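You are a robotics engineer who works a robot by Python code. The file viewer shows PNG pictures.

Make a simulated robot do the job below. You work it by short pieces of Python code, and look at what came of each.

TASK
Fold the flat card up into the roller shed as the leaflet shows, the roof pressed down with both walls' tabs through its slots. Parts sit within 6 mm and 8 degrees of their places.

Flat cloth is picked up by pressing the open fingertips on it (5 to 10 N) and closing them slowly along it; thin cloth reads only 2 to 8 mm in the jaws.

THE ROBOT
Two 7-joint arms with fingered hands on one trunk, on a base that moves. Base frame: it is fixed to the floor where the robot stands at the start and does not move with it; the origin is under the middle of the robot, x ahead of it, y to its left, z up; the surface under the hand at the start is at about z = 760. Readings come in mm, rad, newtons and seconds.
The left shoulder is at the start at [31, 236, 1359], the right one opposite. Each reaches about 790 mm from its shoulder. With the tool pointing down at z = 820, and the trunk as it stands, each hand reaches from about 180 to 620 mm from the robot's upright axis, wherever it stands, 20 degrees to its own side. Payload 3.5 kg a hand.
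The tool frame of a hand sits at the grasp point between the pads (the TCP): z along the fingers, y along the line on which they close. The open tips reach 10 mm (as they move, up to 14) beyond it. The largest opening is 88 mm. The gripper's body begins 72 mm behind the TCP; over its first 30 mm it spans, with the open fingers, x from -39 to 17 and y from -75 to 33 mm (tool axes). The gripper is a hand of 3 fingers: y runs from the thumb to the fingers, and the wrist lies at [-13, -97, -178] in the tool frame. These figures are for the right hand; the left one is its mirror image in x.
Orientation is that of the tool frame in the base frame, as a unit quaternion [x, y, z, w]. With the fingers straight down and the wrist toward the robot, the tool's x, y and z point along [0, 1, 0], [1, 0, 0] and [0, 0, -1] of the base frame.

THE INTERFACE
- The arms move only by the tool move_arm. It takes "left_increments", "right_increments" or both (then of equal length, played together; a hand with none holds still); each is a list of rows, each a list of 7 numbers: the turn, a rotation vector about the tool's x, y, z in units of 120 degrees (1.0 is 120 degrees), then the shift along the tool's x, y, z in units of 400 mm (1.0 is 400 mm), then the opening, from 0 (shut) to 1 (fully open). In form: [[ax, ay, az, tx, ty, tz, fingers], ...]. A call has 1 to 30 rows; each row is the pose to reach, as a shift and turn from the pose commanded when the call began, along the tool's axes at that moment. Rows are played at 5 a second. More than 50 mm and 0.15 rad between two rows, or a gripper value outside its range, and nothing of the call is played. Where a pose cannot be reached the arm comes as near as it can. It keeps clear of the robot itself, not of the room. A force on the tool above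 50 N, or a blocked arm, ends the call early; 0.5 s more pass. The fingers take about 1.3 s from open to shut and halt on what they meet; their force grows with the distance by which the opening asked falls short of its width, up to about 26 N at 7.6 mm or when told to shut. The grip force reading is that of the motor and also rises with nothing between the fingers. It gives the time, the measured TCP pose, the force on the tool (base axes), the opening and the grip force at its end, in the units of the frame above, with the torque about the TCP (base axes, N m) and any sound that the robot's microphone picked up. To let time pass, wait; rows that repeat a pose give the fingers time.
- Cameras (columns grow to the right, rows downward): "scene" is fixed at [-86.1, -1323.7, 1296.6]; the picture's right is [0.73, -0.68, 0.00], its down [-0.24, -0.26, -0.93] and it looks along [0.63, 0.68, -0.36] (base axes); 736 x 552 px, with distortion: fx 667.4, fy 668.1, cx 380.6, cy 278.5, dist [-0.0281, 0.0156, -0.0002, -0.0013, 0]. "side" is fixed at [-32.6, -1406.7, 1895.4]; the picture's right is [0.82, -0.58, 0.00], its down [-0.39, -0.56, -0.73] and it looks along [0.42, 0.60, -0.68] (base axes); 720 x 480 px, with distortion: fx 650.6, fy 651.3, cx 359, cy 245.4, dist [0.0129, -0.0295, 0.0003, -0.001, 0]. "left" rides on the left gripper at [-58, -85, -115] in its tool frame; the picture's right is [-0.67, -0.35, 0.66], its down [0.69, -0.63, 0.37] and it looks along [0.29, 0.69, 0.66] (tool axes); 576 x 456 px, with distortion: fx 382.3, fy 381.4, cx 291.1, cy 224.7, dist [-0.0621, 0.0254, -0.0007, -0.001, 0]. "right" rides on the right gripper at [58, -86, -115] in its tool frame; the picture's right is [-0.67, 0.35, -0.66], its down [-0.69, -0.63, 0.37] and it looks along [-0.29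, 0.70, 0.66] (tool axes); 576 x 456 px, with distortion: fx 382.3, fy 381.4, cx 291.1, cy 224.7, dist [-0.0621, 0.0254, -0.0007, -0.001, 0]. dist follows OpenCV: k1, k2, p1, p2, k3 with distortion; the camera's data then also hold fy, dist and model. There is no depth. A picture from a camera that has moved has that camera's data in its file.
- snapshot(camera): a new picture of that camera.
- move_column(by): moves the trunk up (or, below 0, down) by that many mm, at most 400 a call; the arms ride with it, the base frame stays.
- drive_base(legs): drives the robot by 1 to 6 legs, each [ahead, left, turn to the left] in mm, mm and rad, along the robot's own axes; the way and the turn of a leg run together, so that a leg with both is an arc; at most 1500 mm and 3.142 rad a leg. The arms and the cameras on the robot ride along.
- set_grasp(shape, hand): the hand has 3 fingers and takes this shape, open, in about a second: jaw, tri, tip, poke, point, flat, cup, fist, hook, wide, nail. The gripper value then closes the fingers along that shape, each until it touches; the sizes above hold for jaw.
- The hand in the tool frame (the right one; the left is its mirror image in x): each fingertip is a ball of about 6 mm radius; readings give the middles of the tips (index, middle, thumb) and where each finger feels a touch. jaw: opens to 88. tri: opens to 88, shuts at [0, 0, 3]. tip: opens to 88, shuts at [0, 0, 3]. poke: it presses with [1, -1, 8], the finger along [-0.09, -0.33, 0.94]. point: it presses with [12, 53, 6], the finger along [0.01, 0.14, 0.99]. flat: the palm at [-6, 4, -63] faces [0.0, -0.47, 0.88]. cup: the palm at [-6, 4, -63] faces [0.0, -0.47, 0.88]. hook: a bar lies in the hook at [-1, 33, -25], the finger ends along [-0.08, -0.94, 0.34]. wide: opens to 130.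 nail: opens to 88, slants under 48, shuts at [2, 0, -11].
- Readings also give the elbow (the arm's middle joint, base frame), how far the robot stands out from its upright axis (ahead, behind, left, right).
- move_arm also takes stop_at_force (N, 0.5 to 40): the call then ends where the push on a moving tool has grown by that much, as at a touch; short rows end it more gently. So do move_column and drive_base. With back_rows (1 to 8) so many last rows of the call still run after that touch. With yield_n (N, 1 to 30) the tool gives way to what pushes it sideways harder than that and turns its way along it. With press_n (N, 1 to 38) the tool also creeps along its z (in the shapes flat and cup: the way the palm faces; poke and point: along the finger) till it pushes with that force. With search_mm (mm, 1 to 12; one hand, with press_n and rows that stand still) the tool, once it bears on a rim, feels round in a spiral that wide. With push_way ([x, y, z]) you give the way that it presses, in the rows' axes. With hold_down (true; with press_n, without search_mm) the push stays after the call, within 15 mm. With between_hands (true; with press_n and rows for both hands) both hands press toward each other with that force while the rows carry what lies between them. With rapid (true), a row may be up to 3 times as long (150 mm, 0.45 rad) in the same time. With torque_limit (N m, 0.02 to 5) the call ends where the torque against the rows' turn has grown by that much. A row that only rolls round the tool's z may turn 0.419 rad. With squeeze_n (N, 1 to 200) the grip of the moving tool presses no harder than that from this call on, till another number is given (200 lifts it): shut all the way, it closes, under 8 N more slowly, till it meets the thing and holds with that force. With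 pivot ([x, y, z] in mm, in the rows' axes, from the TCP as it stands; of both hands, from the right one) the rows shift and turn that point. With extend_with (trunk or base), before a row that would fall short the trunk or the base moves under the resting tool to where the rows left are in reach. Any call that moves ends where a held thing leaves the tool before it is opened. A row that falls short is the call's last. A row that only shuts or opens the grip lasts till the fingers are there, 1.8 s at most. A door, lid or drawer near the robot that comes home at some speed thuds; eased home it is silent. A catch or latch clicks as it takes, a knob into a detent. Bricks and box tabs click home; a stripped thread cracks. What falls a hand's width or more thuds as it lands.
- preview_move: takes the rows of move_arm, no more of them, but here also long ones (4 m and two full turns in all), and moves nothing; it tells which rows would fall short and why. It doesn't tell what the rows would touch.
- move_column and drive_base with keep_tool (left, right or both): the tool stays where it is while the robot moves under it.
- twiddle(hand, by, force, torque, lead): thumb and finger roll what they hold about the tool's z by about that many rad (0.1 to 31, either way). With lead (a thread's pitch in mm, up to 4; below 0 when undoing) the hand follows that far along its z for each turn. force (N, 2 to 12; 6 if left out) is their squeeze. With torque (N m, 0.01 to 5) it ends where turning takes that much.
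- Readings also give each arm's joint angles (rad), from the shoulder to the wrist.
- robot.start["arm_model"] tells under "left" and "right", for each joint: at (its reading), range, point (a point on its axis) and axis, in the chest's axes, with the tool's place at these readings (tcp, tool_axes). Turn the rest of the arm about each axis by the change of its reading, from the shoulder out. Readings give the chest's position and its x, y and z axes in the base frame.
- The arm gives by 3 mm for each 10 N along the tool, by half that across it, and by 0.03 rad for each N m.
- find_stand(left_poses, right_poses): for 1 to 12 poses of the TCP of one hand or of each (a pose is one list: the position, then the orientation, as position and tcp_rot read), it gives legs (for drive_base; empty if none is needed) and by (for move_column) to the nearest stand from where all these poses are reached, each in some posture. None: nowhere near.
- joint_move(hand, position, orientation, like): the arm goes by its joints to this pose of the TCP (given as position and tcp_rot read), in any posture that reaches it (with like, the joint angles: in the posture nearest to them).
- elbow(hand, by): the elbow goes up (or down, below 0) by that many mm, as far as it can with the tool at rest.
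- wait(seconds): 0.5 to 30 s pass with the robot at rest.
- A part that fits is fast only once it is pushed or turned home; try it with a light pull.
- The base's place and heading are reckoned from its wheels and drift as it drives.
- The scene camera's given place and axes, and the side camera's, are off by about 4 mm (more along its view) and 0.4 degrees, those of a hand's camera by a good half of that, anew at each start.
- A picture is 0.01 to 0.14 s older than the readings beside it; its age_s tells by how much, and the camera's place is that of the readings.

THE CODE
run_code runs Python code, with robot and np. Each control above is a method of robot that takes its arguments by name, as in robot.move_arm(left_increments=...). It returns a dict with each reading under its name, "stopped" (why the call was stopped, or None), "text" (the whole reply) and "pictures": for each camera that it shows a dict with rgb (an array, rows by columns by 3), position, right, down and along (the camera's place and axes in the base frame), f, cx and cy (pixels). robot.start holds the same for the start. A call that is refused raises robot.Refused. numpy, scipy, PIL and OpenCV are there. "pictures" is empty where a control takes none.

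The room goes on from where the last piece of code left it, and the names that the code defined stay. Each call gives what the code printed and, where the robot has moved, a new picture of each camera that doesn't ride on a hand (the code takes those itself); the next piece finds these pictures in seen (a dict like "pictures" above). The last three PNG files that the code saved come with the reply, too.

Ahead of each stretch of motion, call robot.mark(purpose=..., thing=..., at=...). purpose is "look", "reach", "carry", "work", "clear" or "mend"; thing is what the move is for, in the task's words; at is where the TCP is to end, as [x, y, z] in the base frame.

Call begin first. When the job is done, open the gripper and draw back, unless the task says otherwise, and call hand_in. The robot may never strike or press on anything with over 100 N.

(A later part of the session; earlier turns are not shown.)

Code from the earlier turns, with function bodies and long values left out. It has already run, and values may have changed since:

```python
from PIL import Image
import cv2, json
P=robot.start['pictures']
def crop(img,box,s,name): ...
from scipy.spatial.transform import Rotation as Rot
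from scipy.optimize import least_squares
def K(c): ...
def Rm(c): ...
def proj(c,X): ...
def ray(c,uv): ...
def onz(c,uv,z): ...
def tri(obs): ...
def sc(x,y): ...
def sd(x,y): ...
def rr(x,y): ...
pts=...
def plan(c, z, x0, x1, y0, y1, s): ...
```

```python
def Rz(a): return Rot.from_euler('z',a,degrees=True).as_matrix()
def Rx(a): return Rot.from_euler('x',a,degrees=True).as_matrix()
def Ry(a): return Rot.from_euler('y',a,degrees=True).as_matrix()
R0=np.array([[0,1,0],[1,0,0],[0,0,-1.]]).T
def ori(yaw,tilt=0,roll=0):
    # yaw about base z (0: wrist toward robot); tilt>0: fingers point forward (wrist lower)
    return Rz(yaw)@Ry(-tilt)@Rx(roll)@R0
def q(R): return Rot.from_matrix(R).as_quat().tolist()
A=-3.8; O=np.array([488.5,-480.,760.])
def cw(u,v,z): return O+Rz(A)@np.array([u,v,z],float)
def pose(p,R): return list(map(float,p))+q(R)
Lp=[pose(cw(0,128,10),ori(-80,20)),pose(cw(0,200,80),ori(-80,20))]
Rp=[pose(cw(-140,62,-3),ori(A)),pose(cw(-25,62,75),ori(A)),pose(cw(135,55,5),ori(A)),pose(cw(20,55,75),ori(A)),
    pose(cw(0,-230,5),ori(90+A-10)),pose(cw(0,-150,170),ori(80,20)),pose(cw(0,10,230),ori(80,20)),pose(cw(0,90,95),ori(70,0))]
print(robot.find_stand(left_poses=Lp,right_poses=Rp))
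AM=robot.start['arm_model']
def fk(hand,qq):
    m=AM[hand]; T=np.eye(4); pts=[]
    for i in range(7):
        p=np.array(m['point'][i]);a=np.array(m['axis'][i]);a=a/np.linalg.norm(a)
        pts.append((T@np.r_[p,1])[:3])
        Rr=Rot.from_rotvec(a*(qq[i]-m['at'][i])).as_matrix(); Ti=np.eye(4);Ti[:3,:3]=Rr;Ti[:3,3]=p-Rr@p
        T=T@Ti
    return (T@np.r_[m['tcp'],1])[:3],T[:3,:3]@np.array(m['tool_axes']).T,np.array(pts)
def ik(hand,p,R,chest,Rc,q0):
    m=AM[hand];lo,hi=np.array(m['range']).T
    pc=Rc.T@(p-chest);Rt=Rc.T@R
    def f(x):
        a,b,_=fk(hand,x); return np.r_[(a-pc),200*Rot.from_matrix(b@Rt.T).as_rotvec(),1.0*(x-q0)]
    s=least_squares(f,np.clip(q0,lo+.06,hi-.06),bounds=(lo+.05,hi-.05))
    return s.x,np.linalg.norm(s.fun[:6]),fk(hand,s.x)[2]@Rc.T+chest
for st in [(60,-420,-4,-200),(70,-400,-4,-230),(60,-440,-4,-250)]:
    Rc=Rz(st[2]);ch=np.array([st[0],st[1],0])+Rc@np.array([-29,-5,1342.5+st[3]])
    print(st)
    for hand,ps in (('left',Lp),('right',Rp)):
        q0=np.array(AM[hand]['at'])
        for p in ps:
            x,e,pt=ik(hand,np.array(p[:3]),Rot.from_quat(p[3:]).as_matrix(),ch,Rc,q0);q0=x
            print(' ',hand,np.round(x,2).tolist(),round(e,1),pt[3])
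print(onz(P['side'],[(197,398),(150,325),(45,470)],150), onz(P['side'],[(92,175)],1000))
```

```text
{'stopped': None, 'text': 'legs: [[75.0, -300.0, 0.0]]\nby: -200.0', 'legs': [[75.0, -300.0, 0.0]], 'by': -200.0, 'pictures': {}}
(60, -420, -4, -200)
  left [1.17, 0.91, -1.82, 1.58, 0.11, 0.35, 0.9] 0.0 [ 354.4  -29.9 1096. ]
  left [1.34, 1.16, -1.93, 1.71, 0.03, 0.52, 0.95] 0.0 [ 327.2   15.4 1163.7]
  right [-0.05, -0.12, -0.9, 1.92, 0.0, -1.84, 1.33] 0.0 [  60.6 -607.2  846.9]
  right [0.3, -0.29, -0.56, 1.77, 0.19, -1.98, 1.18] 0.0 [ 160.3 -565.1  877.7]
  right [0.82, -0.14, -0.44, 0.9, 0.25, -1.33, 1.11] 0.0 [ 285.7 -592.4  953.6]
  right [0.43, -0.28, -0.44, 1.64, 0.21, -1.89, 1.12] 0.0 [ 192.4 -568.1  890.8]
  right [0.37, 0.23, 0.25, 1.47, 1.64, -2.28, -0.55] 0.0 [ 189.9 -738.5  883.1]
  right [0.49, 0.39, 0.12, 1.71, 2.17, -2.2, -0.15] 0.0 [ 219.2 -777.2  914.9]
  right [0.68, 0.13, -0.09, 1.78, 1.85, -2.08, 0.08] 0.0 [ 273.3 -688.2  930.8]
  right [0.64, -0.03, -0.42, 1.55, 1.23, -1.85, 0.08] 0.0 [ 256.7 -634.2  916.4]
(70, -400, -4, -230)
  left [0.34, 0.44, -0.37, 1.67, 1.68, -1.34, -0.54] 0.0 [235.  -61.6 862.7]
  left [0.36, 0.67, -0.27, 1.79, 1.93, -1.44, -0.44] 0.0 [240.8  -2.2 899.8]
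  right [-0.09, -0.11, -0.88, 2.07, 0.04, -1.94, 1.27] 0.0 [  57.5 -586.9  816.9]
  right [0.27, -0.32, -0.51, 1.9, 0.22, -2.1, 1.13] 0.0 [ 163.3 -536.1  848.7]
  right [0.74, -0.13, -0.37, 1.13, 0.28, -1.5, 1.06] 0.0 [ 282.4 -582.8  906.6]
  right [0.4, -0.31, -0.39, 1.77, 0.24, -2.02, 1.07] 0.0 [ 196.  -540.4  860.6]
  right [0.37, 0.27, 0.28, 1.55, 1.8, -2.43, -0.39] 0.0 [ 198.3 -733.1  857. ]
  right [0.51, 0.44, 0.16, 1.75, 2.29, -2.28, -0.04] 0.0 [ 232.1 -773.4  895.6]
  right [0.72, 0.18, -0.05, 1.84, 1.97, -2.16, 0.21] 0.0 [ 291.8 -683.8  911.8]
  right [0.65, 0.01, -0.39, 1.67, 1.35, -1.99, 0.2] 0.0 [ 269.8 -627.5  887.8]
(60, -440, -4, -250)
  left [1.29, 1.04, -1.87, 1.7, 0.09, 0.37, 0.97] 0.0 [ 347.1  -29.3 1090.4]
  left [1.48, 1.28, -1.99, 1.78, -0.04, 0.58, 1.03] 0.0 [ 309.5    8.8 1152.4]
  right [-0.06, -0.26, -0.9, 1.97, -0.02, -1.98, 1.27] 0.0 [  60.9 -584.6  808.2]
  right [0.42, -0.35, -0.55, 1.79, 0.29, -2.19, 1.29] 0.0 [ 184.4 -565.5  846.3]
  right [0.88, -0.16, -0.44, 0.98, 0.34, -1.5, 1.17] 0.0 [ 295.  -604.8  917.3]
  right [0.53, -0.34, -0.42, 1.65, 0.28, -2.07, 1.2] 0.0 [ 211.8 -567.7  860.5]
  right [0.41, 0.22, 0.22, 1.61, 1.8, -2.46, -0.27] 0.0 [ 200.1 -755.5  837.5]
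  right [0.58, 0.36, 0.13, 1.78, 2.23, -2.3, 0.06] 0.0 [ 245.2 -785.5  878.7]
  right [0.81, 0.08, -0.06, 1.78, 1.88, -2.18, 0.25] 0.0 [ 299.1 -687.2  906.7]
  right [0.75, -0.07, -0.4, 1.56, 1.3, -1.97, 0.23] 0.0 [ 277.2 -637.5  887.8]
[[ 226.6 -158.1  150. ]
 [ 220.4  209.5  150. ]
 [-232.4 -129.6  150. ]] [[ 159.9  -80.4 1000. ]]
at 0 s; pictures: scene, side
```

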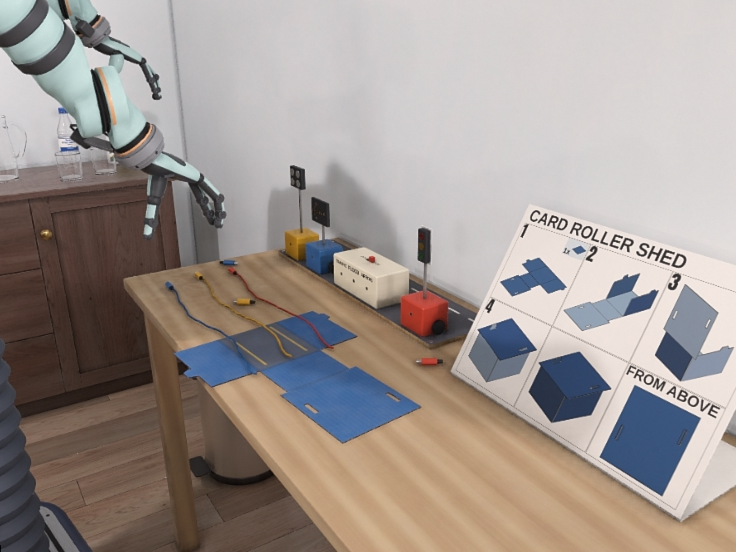

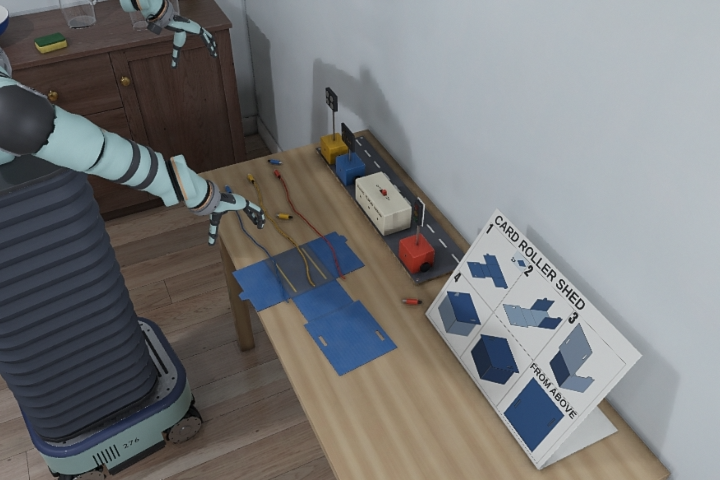

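```python
S0=dict(P)
robot.mark(purpose="reach",thing="flat card",at=[530,-407,973])
r=robot.drive_base(legs=[[65,-380,0]])
print(r['text'])
r=robot.move_column(by=-190)
print(r['text'])
def snap(c):
    x=robot.snapshot(camera=c); return x['pictures'][c]
L1=snap('left');R1=snap('right')
crop(L1['rgb'],(0,0,576,456),2,'l.png');crop(R1['rgb'],(0,0,576,456),2,'r.png')
```

```text
t: 3.1
left_position: [531.0, -412.2, 1163.7]
left_tcp_rot: [0.707, 0.708, 0.0, -0.001]
left_wrist_force: [0.1, 0.7, -1.2]
left_wrist_torque: [0.01, 0.04, -0.02]
left_grip_width: 87.8
left_grip_force: 0.1
left_shape: jaw
left_fingertips: [[-5.4, 48.5, 2.0], [9.4, 50.0, 2.2], [0.2, -50.5, 1.0]]
left_joint angles: [1.398, 0.473, -1.19, 1.759, 1.464, -1.965, 2.143]
left_elbow: [395.0, -111.8, 1328.9]
right_position: [384.9, -869.5, 1031.1]
right_tcp_rot: [0.707, 0.707, 0.001, -0.002]
right_wrist_force: [-0.8, 0.6, -0.6]
right_wrist_torque: [0.0, 0.01, -0.02]
right_grip_width: 87.3
right_grip_force: 0.0
right_shape: jaw
right_fingertips: [[5.3, 49.0, 2.2], [-9.1, 50.2, 3.2], [0.3, -49.8, 0.8]]
right_joint angles: [-0.48, 1.89, -0.276, 2.016, 0.675, -0.276, 1.285]
right_elbow: [93.6, -915.3, 1421.1]
trunk travel left (down, up): [-416.0, 38.0]
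robot x, y, heading: [67.9, -382.4, 0.005]
stands out: [531.0, 230.0, 323.0, 600.0]
chest position: [38.4, -388.1, 1343.2]
chest axes: [[1.0, 0.0003, -0.0065], [-0.0003, 1.0, 0.0032], [0.0065, -0.0032, 1.0]]
t: 6.0
left_position: [530.6, -411.1, 976.1]
left_tcp_rot: [0.707, 0.708, 0.0, 0.0]
left_wrist_force: [0.0, 0.7, -0.1]
left_wrist_torque: [-0.01, 0.03, -0.01]
left_grip_width: 87.8
left_grip_force: 0.0
left_shape: jaw
left_fingertips: [[-5.4, 48.5, 2.0], [9.4, 50.0, 2.2], [0.2, -50.5, 1.0]]
left_joint angles: [1.717, 0.579, -1.377, 1.925, 1.578, -1.887, 2.342]
left_elbow: [433.5, -111.0, 1186.8]
right_position: [383.4, -867.4, 843.3]
right_tcp_rot: [0.707, 0.707, 0.001, -0.002]
right_wrist_force: [0.0, 1.4, 0.1]
right_wrist_torque: [-0.02, 0.02, -0.01]
right_grip_width: 87.3
right_grip_force: 0.0
right_shape: jaw
right_fingertips: [[5.3, 49.0, 2.2], [-9.1, 50.2, 3.2], [0.3, -49.8, 0.8]]
right_joint angles: [0.333, 2.08, -1.162, 2.166, -0.37, -0.248, 2.339]
right_elbow: [136.2, -898.6, 1269.3]
trunk travel left (down, up): [-226.0, 228.0]
robot x, y, heading: [67.9, -382.2, 0.005]
stands out: [530.0, 230.0, 327.0, 583.0]
chest position: [77.8, -386.5, 1149.3]
chest axes: [[0.9903, 0.0005, -0.1393], [-0.0003, 1.0, 0.0016], [0.1393, -0.0015, 0.9903]]
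at 6 s; pictures: scene, side, l.png, r.png
```

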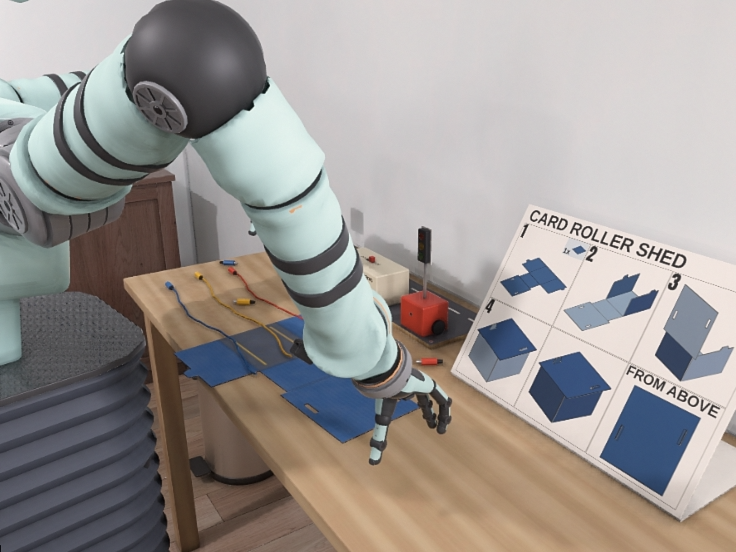

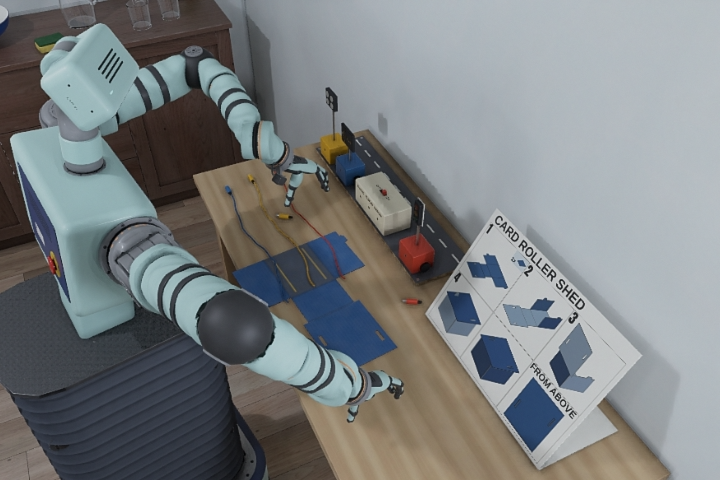

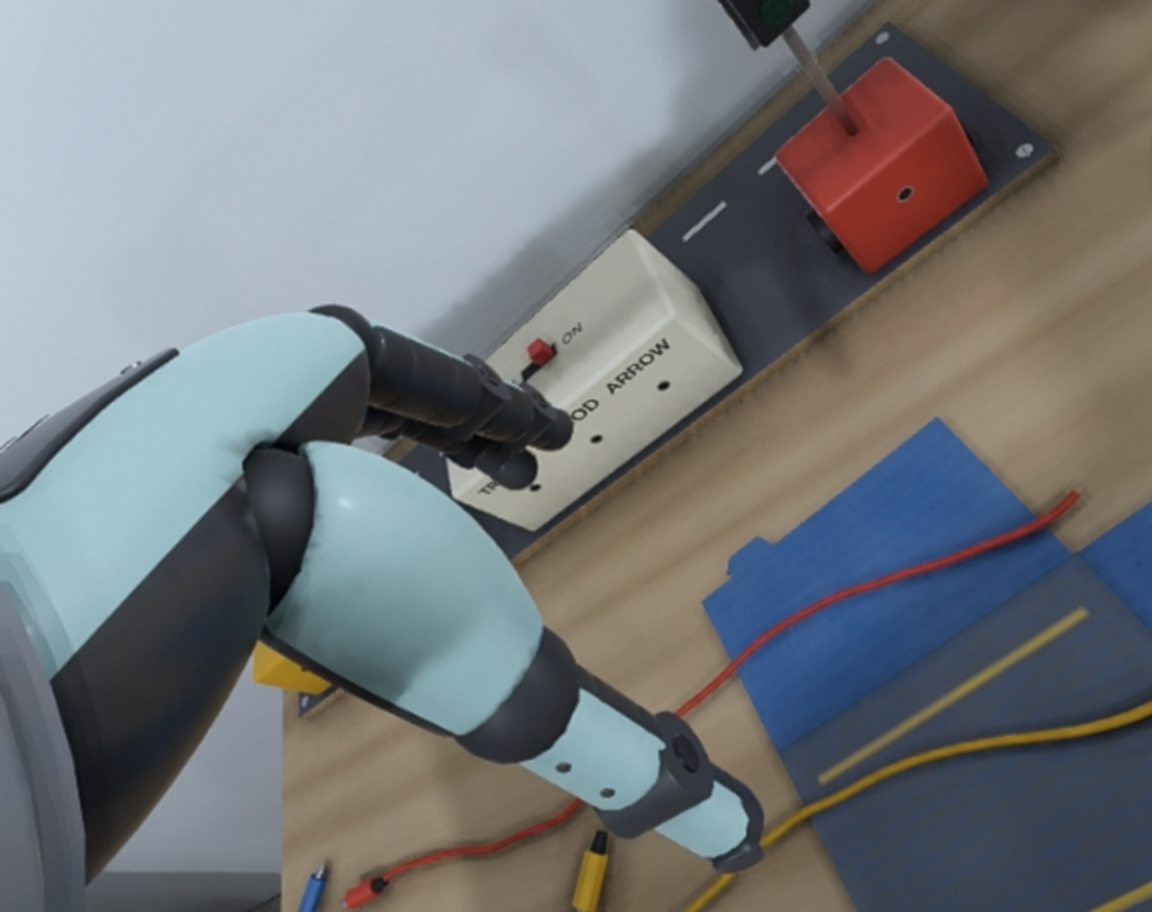

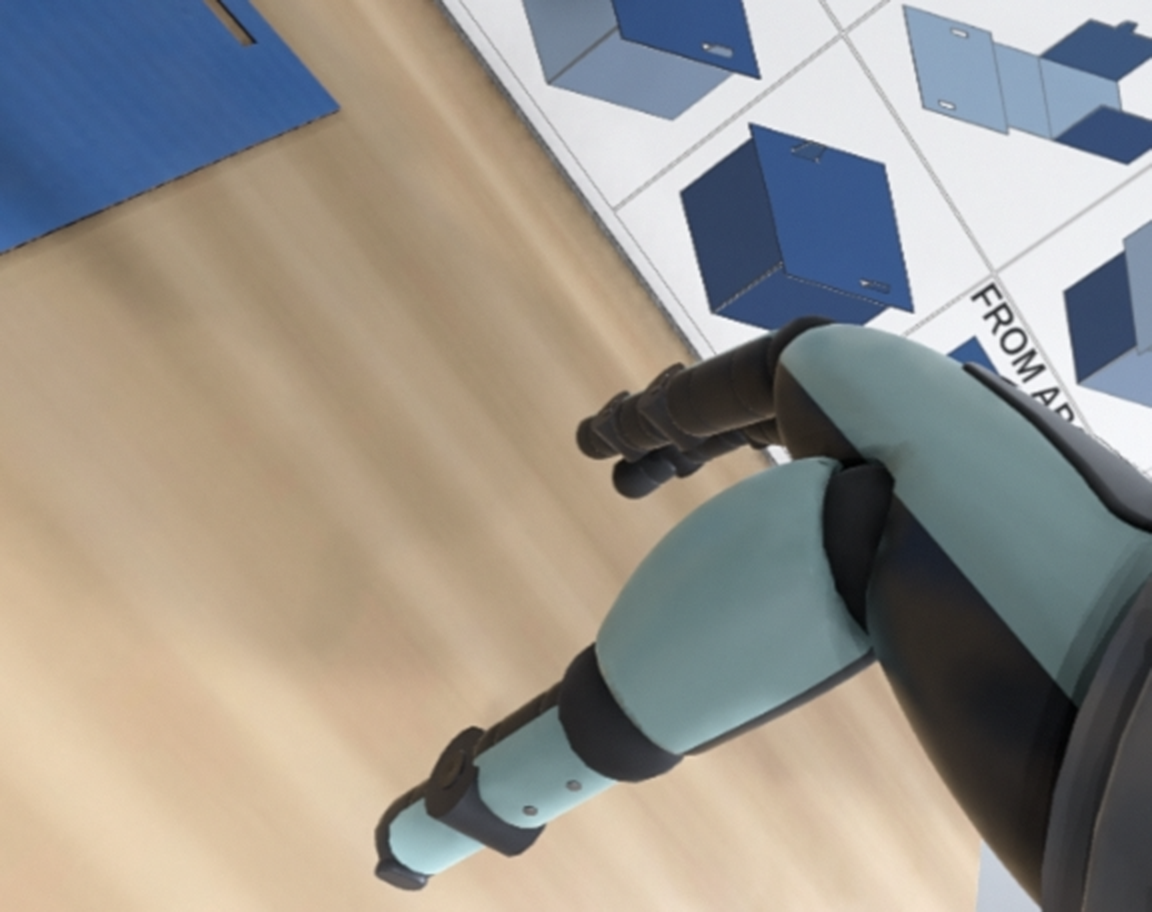

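```python
S1=dict(seen); last=r
crop(R1['rgb'],(0,0,200,140),7,'a.png')
crop(L1['rgb'],(330,190,576,400),5.5,'b.png')
Image.fromarray(plan(L1,762,460,700,-520,-300,5)).save('c.png')
print(R1['position'],L1['position'])
print(tri([(S1['scene'],np.array([145.,330])),(S1['side'],np.array([190.,337]))]))
```

```text
[ 296.2 -811.   959.1] [ 445.7 -469.  1089.4]
(array([ 164.4, -636.8,  977.6]), [array([-18.3,  -1.2]), array([11.2,  0.2])])
at 6 s; pictures: a.png, b.png, c.png
```

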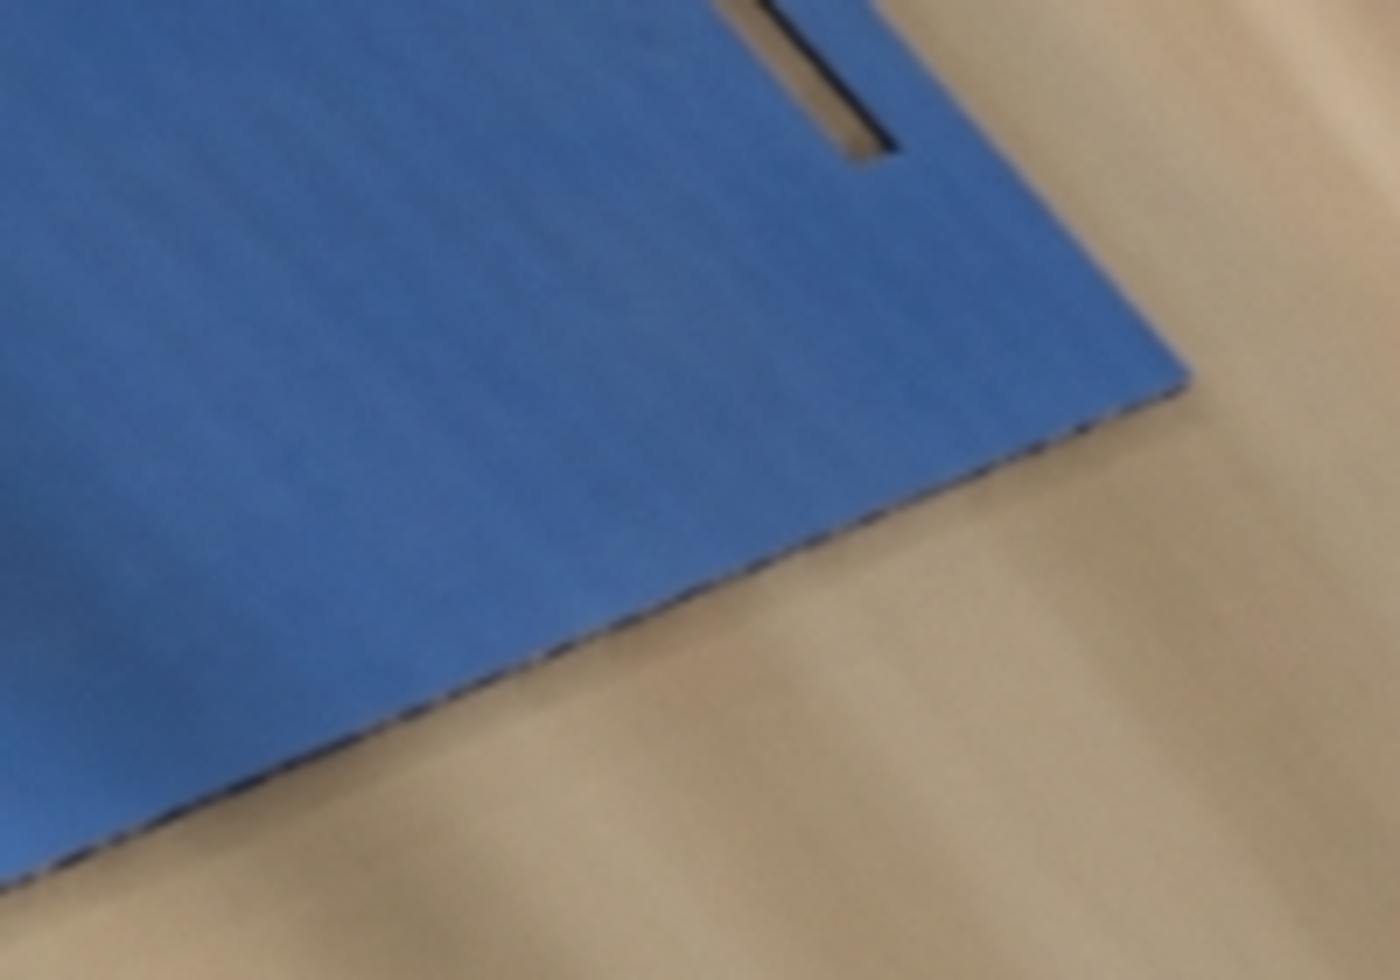

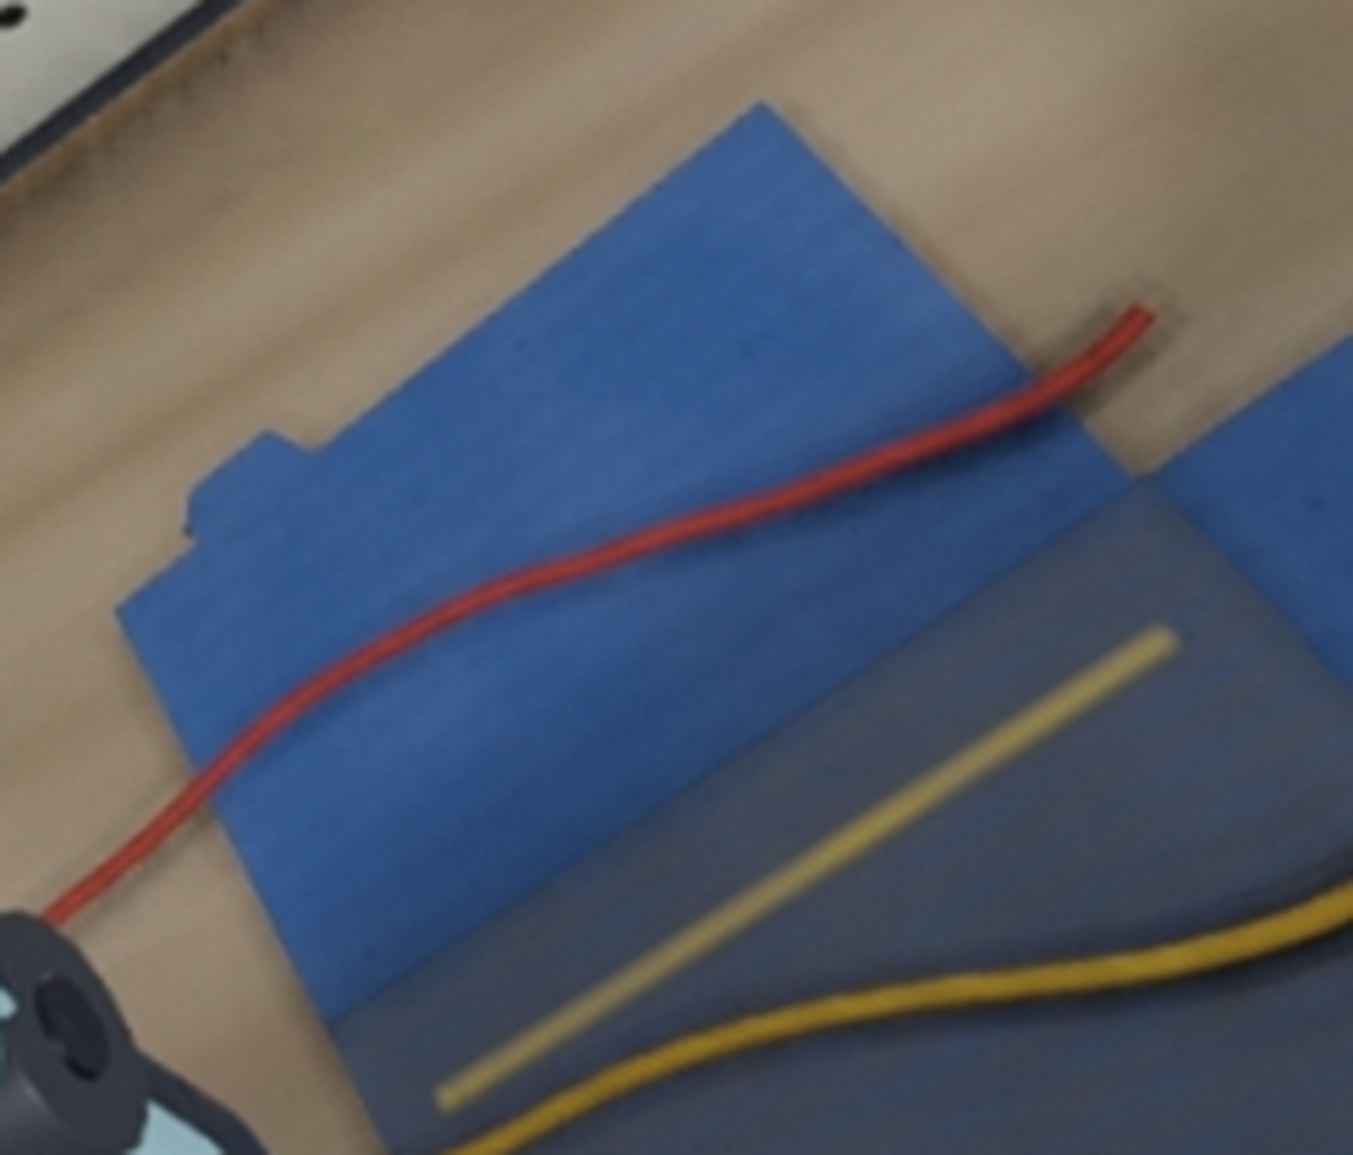

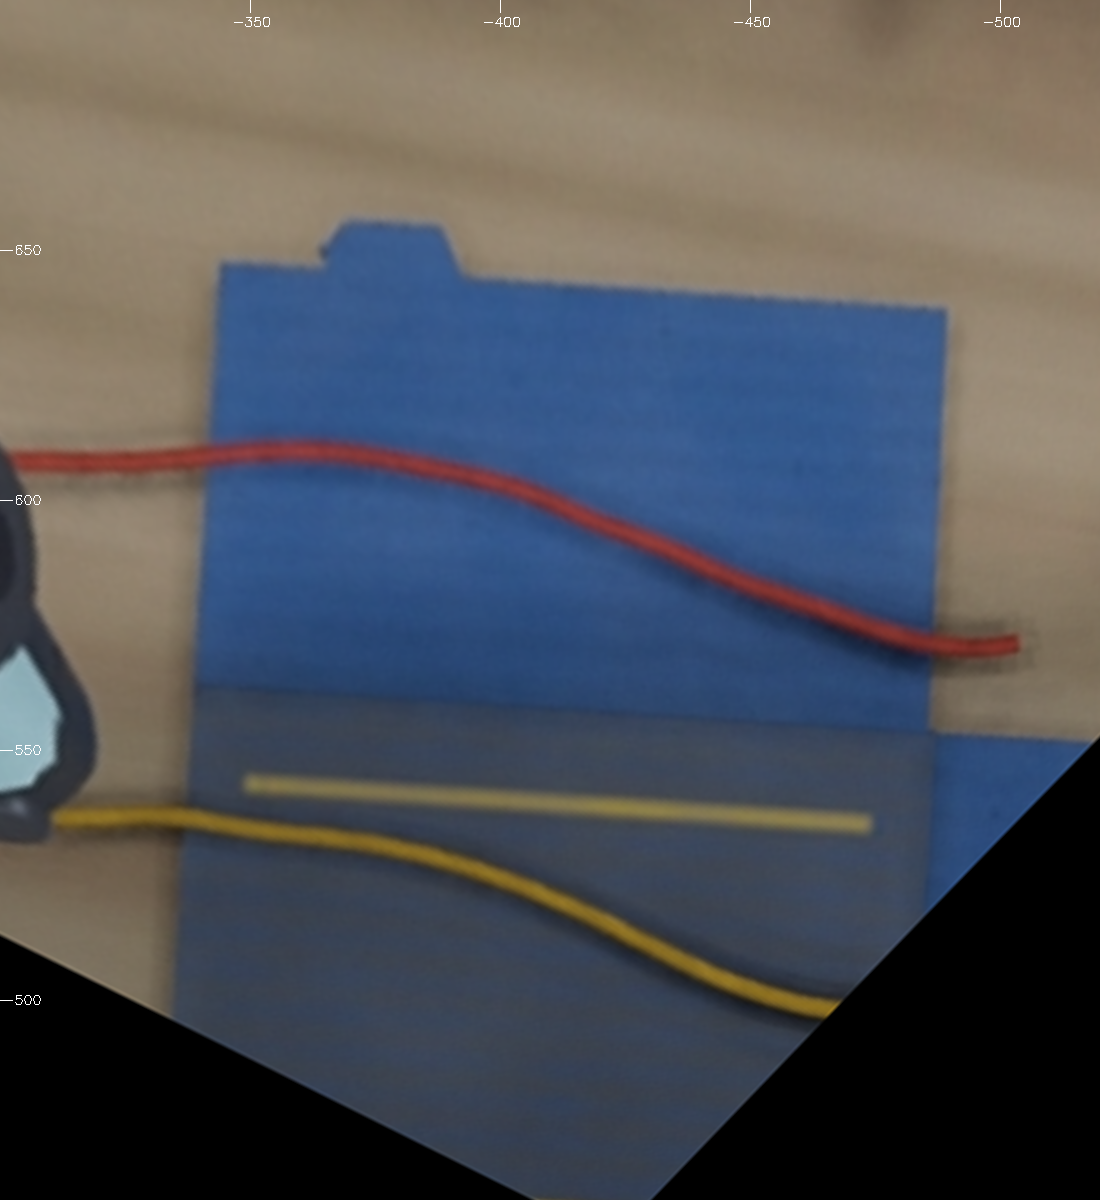

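```python
robot.mark(purpose="reach",thing="flat card",at=[497,-352,770])
r=robot.set_grasp(shape='poke',hand='left')
r=robot.set_grasp(shape='nail',hand='right')
print(r['text']); last=r
L2=snap('left');R2=snap('right')
crop(L2['rgb'],(0,0,576,456),2,'l.png');crop(R2['rgb'],(140,140,440,456),4,'r.png')
sc2=snap('scene');crop(sc2['rgb'],(340,320,480,480),7,'a.png')
```

```text
t: 8.6
left_position: [530.5, -411.5, 974.4]
left_tcp_rot: [0.707, 0.708, -0.001, -0.001]
left_wrist_force: [0.5, 0.2, 0.0]
left_wrist_torque: [-0.01, 0.02, 0.02]
left_grip_width: 0.0
left_grip_force: 0.1
left_shape: poke
left_fingertips: [[-2.0, -0.6, 2.6], [6.8, -1.9, -39.2], [-5.1, -2.1, -34.6]]
left_joint angles: [1.714, 0.578, -1.379, 1.923, 1.576, -1.885, 2.34]
left_elbow: [434.9, -110.5, 1183.5]
right_position: [384.5, -868.3, 841.3]
right_tcp_rot: [0.707, 0.707, 0.001, -0.002]
right_wrist_force: [-0.4, -0.1, 0.3]
right_wrist_torque: [0.0, 0.02, 0.0]
right_grip_width: 82.9
right_grip_force: 0.1
right_shape: nail
right_fingertips: [[-0.3, 48.9, 2.4], [-7.9, -3.3, -38.4], [0.3, -49.8, 0.8]]
right_joint angles: [0.33, 2.079, -1.159, 2.162, -0.365, -0.248, 2.334]
right_elbow: [139.0, -897.3, 1269.5]
trunk travel left (down, up): [-226.0, 228.0]
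robot x, y, heading: [67.9, -382.2, 0.005]
stands out: [502.0, 230.0, 327.0, 584.0]
chest position: [79.2, -386.0, 1149.9]
chest axes: [[0.9901, 0.0005, -0.1401], [-0.0003, 1.0, 0.0017], [0.1401, -0.0016, 0.9901]]
at 9 s; pictures: scene, side, l.png, r.png, a.png
```

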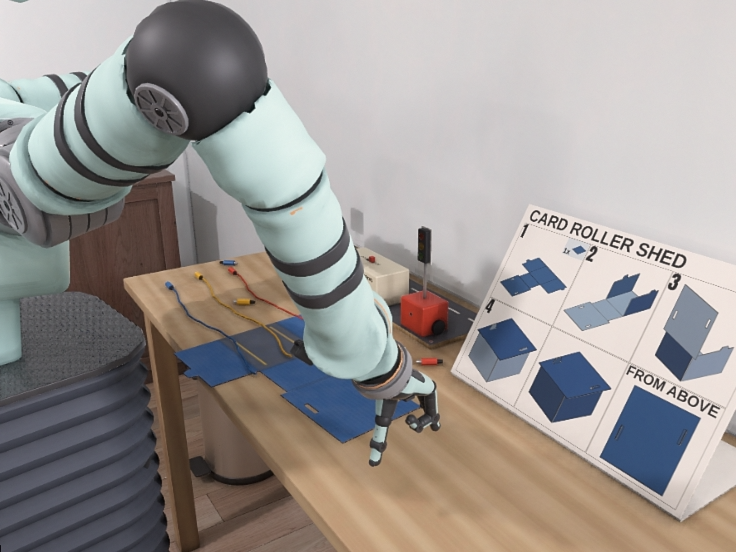

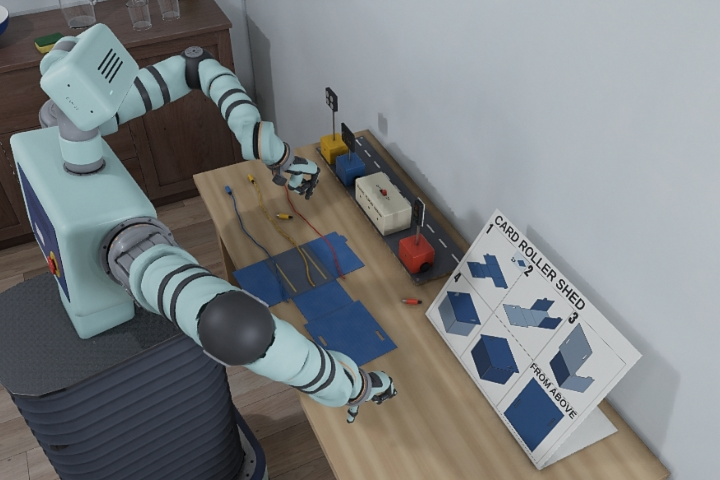

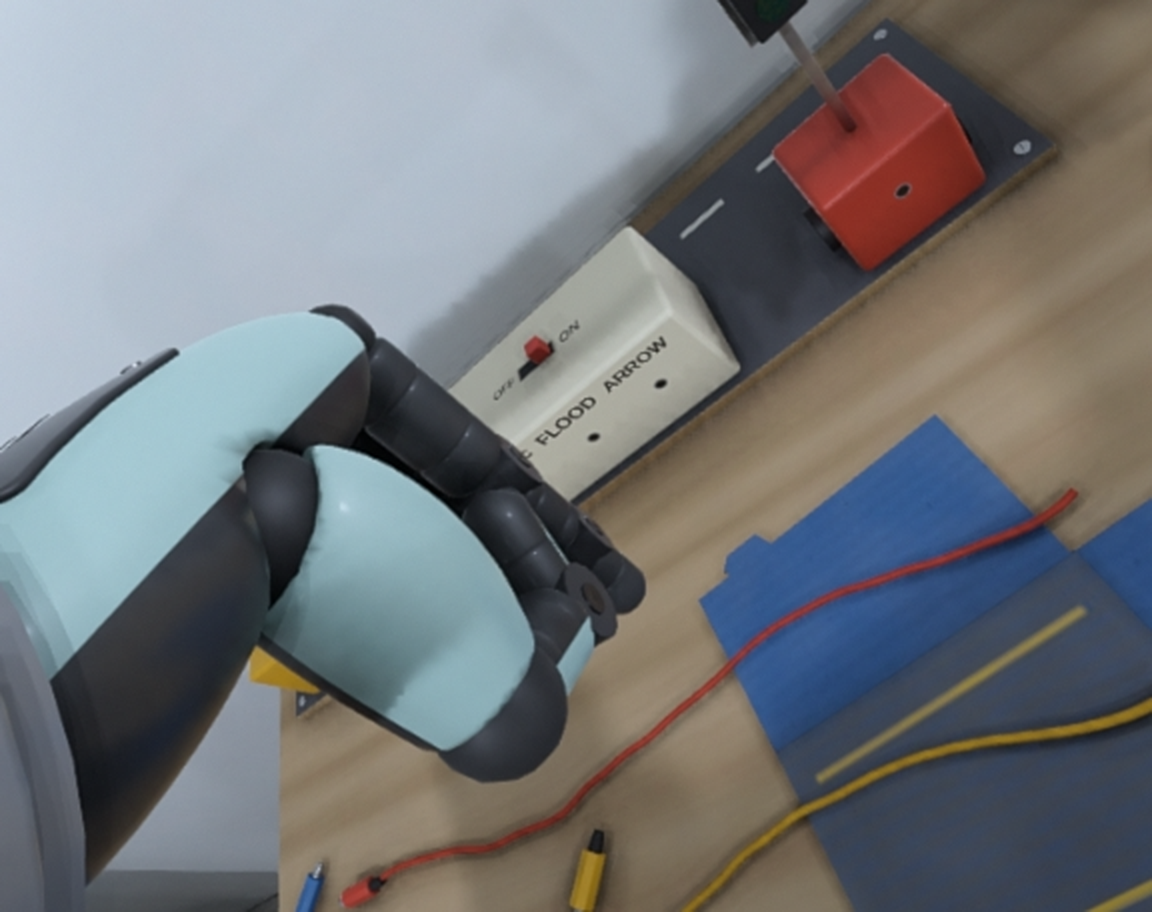

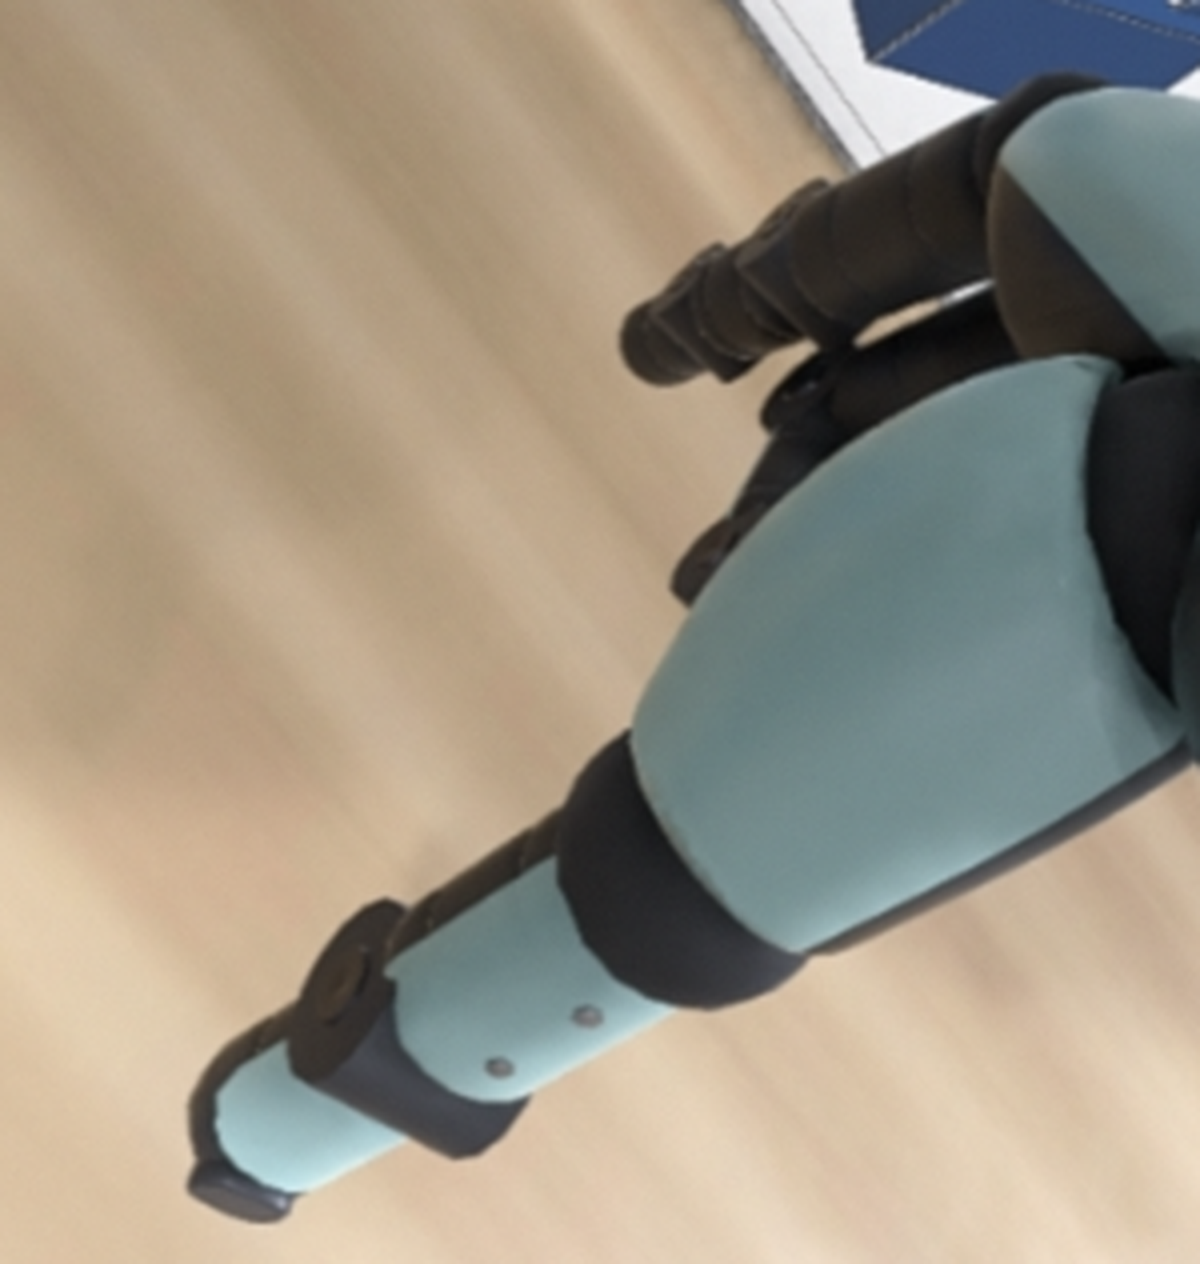

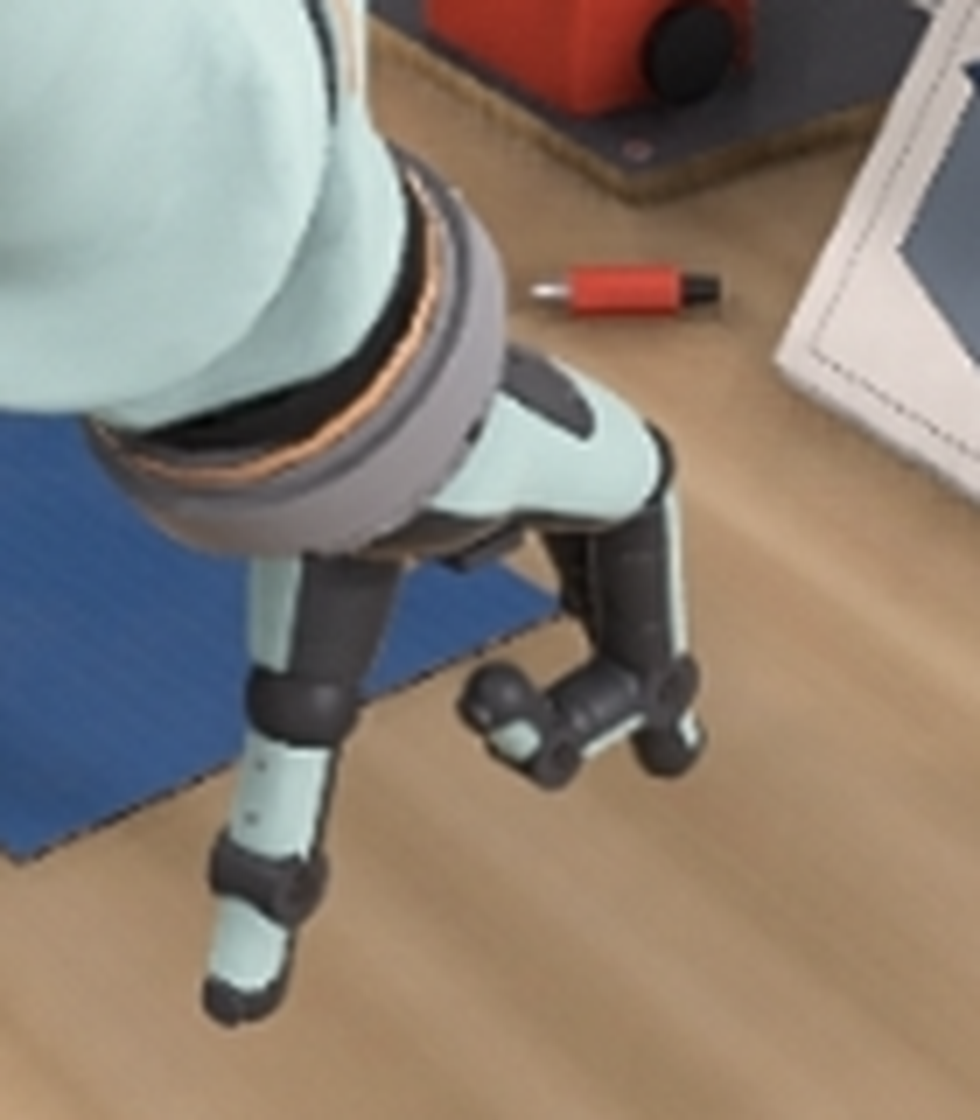

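```python
from scipy.ndimage import map_coordinates, gaussian_filter
def tool(r,h): return np.array(r[h+'_position'],float),Rot.from_quat(r[h+'_tcp_rot']).as_matrix()
print(repr(R2['position']),repr(R2['right']),repr(last['right_tcp_rot']))
def corr(c,d,odo=None):
    # d: 3 shift (camera axes), 3 rotvec deg (camera axes)
    c=dict(c); M=Rm(c)
    c['position']=c['position']+np.array(d[:3])@M
    M=Rot.from_rotvec(np.radians(d[3:6])).as_matrix().T@M
    if odo is not None:
        Z=Rz(odo[2]); c0=np.array([68,-382,0.]); c['position']=Z@(c['position']-c0)+c0+np.array([odo[0],odo[1],0]); M=M@Z.T
    c['right'],c['down'],c['along']=M; return c
G0=dict(x=490,y=-481,z=762.5,a=-3.8,W=59.5,L=146,H=84.5,g=1.0,Hb=86,RW=72,RL=161,nt=62,nh=15,ft=110,fh=9,su=57.5,sw=8,sl=31,ns=62,fs=112)
def outline(G):
    W,L,H,g,Hb,RW,RL=[G[k] for k in 'W L H g Hb RW RL'.split()]
    E=[]
    def e(a,b,n=None): E.append((np.array(a,float),np.array(b,float)))   # blue on the left going a->b (u right, v up)
    U=W+H
    e((U,L),(W,L)); e((-W,L),(-U,L))
    e((-U,L),(-U,G['nt']+18)); e((-U,G['nt']-18),(-U,g)); e((-U-G['nh'],G['nt']+8),(-U-G['nh'],G['nt']-8))
    e((-U,g),(-W-18,g)); e((-W,-3),(-W,-Hb+3)); e((-RW,-Hb),(-RW,-Hb-RL)); e((-RW,-Hb-RL),(RW,-Hb-RL)); e((RW,-Hb-RL),(RW,-Hb))
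    e((RW,-Hb),(W,-Hb)); e((-W,-Hb),(-RW,-Hb))
    e((W,-Hb+3),(W,-3)); e((W+28,g),(U,g)); e((U,g),(U,G['ft']-18)); e((U,G['ft']+18),(U,L)); e((U+G['fh'],G['ft']-8),(U+G['fh'],G['ft']+8))
    e((-U-2,G['nt']-13.6),(-U-2,G['nt']-13.6)) if False else None
    for s,vv in ((-1,G['ns']),(1,G['fs'])):
        u0,u1=s*G['su']-G['sw']/2,s*G['su']+G['sw']/2; v0,v1=-Hb-vv-G['sl']/2,-Hb-vv+G['sl']/2
        e((u0,v0),(u0,v1));e((u0,v1),(u1,v1));e((u1,v1),(u1,v0));e((u1,v0),(u0,v0))
    return E
E0=outline(G0); NS=[max(1,int(np.linalg.norm(b-a)/5)) for a,b in E0]
def samples(G):
    X=[];T=[]
    Z=Rz(G['a']);o=np.array([G['x'],G['y'],G['z']])
    for (a,b),n in zip(outline(G),NS):
        ln=np.linalg.norm(b-a);m=min(0.3,3/ln)
        for t in (np.linspace(m,1-m,n) if n>1 else [0.5]):
            X.append(o+Z@np.r_[a+(b-a)*t,0]);T.append(Z@np.r_[(b-a)/ln,0])
    return np.array(X),np.array(T)
def blueness(c):
    im=c['rgb'].astype(float); return im[...,2]-im[...,0]
def find_edges(c,X,T,rad):
    B=blueness(c);p=proj(c,X);pin=proj(c,X+np.cross([0,0,1.],T));pt=proj(c,X+T)
    front=((X-c['position'])@c['along'])>30
    out=[]
    for i in range(len(X)):
        if not front[i] or not(6<p[i,0]<B.shape[1]-7 and 6<p[i,1]<B.shape[0]-7): continue
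        t=pt[i]-p[i];t/=np.linalg.norm(t);n=np.array([-t[1],t[0]])
        if n@(pin[i]-p[i])>0:n=-n
        s=np.arange(-rad,rad+.01,.25);q_=p[i]+s[:,None]*n
        v=np.mean([map_coordinates(B,[(q_+k*t)[:,1],(q_+k*t)[:,0]],order=1,mode='nearest') for k in(-.7,0,.7)],0)
        d=-np.gradient(gaussian_filter(v,2));j=np.argmax(d)
        hi=v[max(0,j-9)];lo=v[min(len(v)-1,j+9)]
        if j<3 or j>len(s)-4 or hi<35 or lo>-12 or lo<-85: continue
        w=np.clip(d[max(0,j-4):j+5]-0.5*d[j],0,None);sj=(s[max(0,j-4):j+5]*w).sum()/w.sum()
        out.append((i,p[i]+sj*n,n))
    return out
views=[('scene',S0['scene'],0),('side',S0['side'],0),('right',S0['right'],1),('left',L1,0),('right',R1,0),('left',L2,0),('right',R2,0)]
keys=list(G0); CN=['scene','side','left','right']
def unpack(x):
    G=dict(zip(keys,x[:len(keys)]));k=len(keys)
    D={n:x[k+6*i:k+6*i+6] for i,n in enumerate(CN)};return G,D,x[k+24:k+27]
def cams(x):
    G,D,od=unpack(x);return [corr(c,D[n],od if (pre or n in('scene','side')) else None) for n,c,pre in views]
x0=np.r_[[G0[k] for k in keys],np.zeros(27)]
sig=np.r_[[30,30,3,5]+[5]*(len(keys)-4),[3,3,5,.3,.3,.3]*2,[1.7,1.7,2.5,.17,.17,.17]*2,[8,8,.6]]
x=x0.copy()
# coarse start from hand-picked corners
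def cpt(G,u,v): return np.array([G['x'],G['y'],G['z']])+Rz(G['a'])@np.array([u,v,0.])
def named(G):
    W,L,H,g,Hb,RW,RL=[G[k] for k in 'W L H g Hb RW RL'.split()];U=W+H
    return dict(nearwall_L=(-U,L),nearwall_R=(-U,g),farwall_L=(U,L),farwall_R=(U,g),floor_nearR=(-W,0),floor_farR=(W,0),roof_nearL=(-RW,-Hb),roof_farL=(RW,-Hb),roof_nearR=(-RW,-Hb-RL),roof_farR=(RW,-Hb-RL),floor_farL=(W,L),slot_c=(G['su']+G['sw']/2,-Hb-G['fs']-G['sl']/2))
PO=[]
for k,(a,b,c) in pts.items():
    if k in named(G0):
        PO+=[(0,k,sc(*a)),(1,k,sd(*b))]+([(2,k,rr(*c))] if c else [])
lb=lambda a,b:np.array([330+a/5.5-.5,190+b/5.5-.5]); ra=lambda a,b:np.array([a/7-.5,b/7-.5])
PO+=[(3,'farwall_L',lb(114,610)),(3,'farwall_R',lb(762,99)),(3,'floor_farR',lb(1142,478)),(3,'floor_farL',lb(328,1025)),(4,'roof_farR',ra(1194,378)),(4,'slot_c',ra(904,152))]
def f1(x):
    G,D,od=unpack(x);C=cams(x);N=named(G)
    return np.r_[np.concatenate([(proj(C[i],cpt(G,*N[k]))[0]-uv)/.5 for i,k,uv in PO]),(x-x0)/sig]
x=least_squares(f1,x).x
print({k:round(v,1) for k,v in unpack(x)[0].items()},unpack(x)[1:])
for it in range(2):
    G=unpack(x)[0];X,T=samples(G);EO=[find_edges(c,X,T,3.5) for c in cams(x)]
    def f2(x):
        X,T=samples(unpack(x)[0]);res=[]
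        for c,eo in zip(cams(x),EO):
            if eo:
                p=proj(c,X[[e[0] for e in eo]]);res.append(((p-np.array([e[1] for e in eo]))*np.array([e[2] for e in eo])).sum(1)/.6)
        return np.r_[np.concatenate(res),f1(x)[:-len(x)]*.4,(x-x0)/sig]
    s=least_squares(f2,x,loss='soft_l1');x=s.x
    print([len(e) for e in EO],np.std(s.fun[:sum(map(len,EO))])*.6)
G,D,od=unpack(x);print({k:round(v,1) for k,v in G.items()});print({k:np.round(v,2).tolist() for k,v in D.items()},od)
```

```text
array([ 298.9, -810.8,  958.1]) array([ 0.4, -0.7,  0.7]) [0.707, 0.707, 0.001, -0.002]
{'x': np.float64(492.1), 'y': np.float64(-484.2), 'z': np.float64(758.3), 'a': np.float64(-3.8), 'W': np.float64(60.0), 'L': np.float64(149.5), 'H': np.float64(84.9), 'g': np.float64(2.9), 'Hb': np.float64(87.4), 'RW': np.float64(72.6), 'RL': np.float64(162.7), 'nt': np.float64(62.0), 'nh': np.float64(15.0), 'ft': np.float64(110.0), 'fh': np.float64(9.0), 'su': np.float64(57.2), 'sw': np.float64(7.8), 'sl': np.float64(32.0), 'ns': np.float64(62.0), 'fs': np.float64(113.9)} ({'scene': array([ 0.2, -1. , -1.4, -0.1,  0.2,  0. ]), 'side': array([-0.1,  0.5, -1.1, -0.2,  0.1, -0.1]), 'left': array([ 1.5,  0.4, -1.7, -0. ,  0.1,  0.1]), 'right': array([ 0.7, -2.3, -0.9,  0.1,  0. , -0.1])}, array([-0.3, -4.4, -0. ]))
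[236, 225, 170, 55, 41, 53, 39] 0.3283595937059121
[231, 225, 171, 55, 39, 53, 40] 0.31166876577514074
{'x': np.float64(492.5), 'y': np.float64(-483.8), 'z': np.float64(758.7), 'a': np.float64(-3.8), 'W': np.float64(60.2), 'L': np.float64(150.3), 'H': np.float64(85.4), 'g': np.float64(2.3), 'Hb': np.float64(86.7), 'RW': np.float64(73.3), 'RL': np.float64(162.9), 'nt': np.float64(62.0), 'nh': np.float64(16.0), 'ft': np.float64(110.0), 'fh': np.float64(10.0), 'su': np.float64(57.8), 'sw': np.float64(7.4), 'sl': np.float64(31.4), 'ns': np.float64(62.7), 'fs': np.float64(113.7)}
{'scene': [0.25, -0.05, 0.0, -0.02, 0.22, -0.0], 'side': [0.44, 1.03, -0.21, -0.16, 0.12, -0.16], 'left': [0.75, 0.21, -1.57, 0.01, 0.13, 0.1], 'right': [0.48, -2.43, -1.21, 0.2, 0.08, -0.15]} [-1.  -4.4 -0. ]
at 9 s; pictures: none, as the robot has not moved
```

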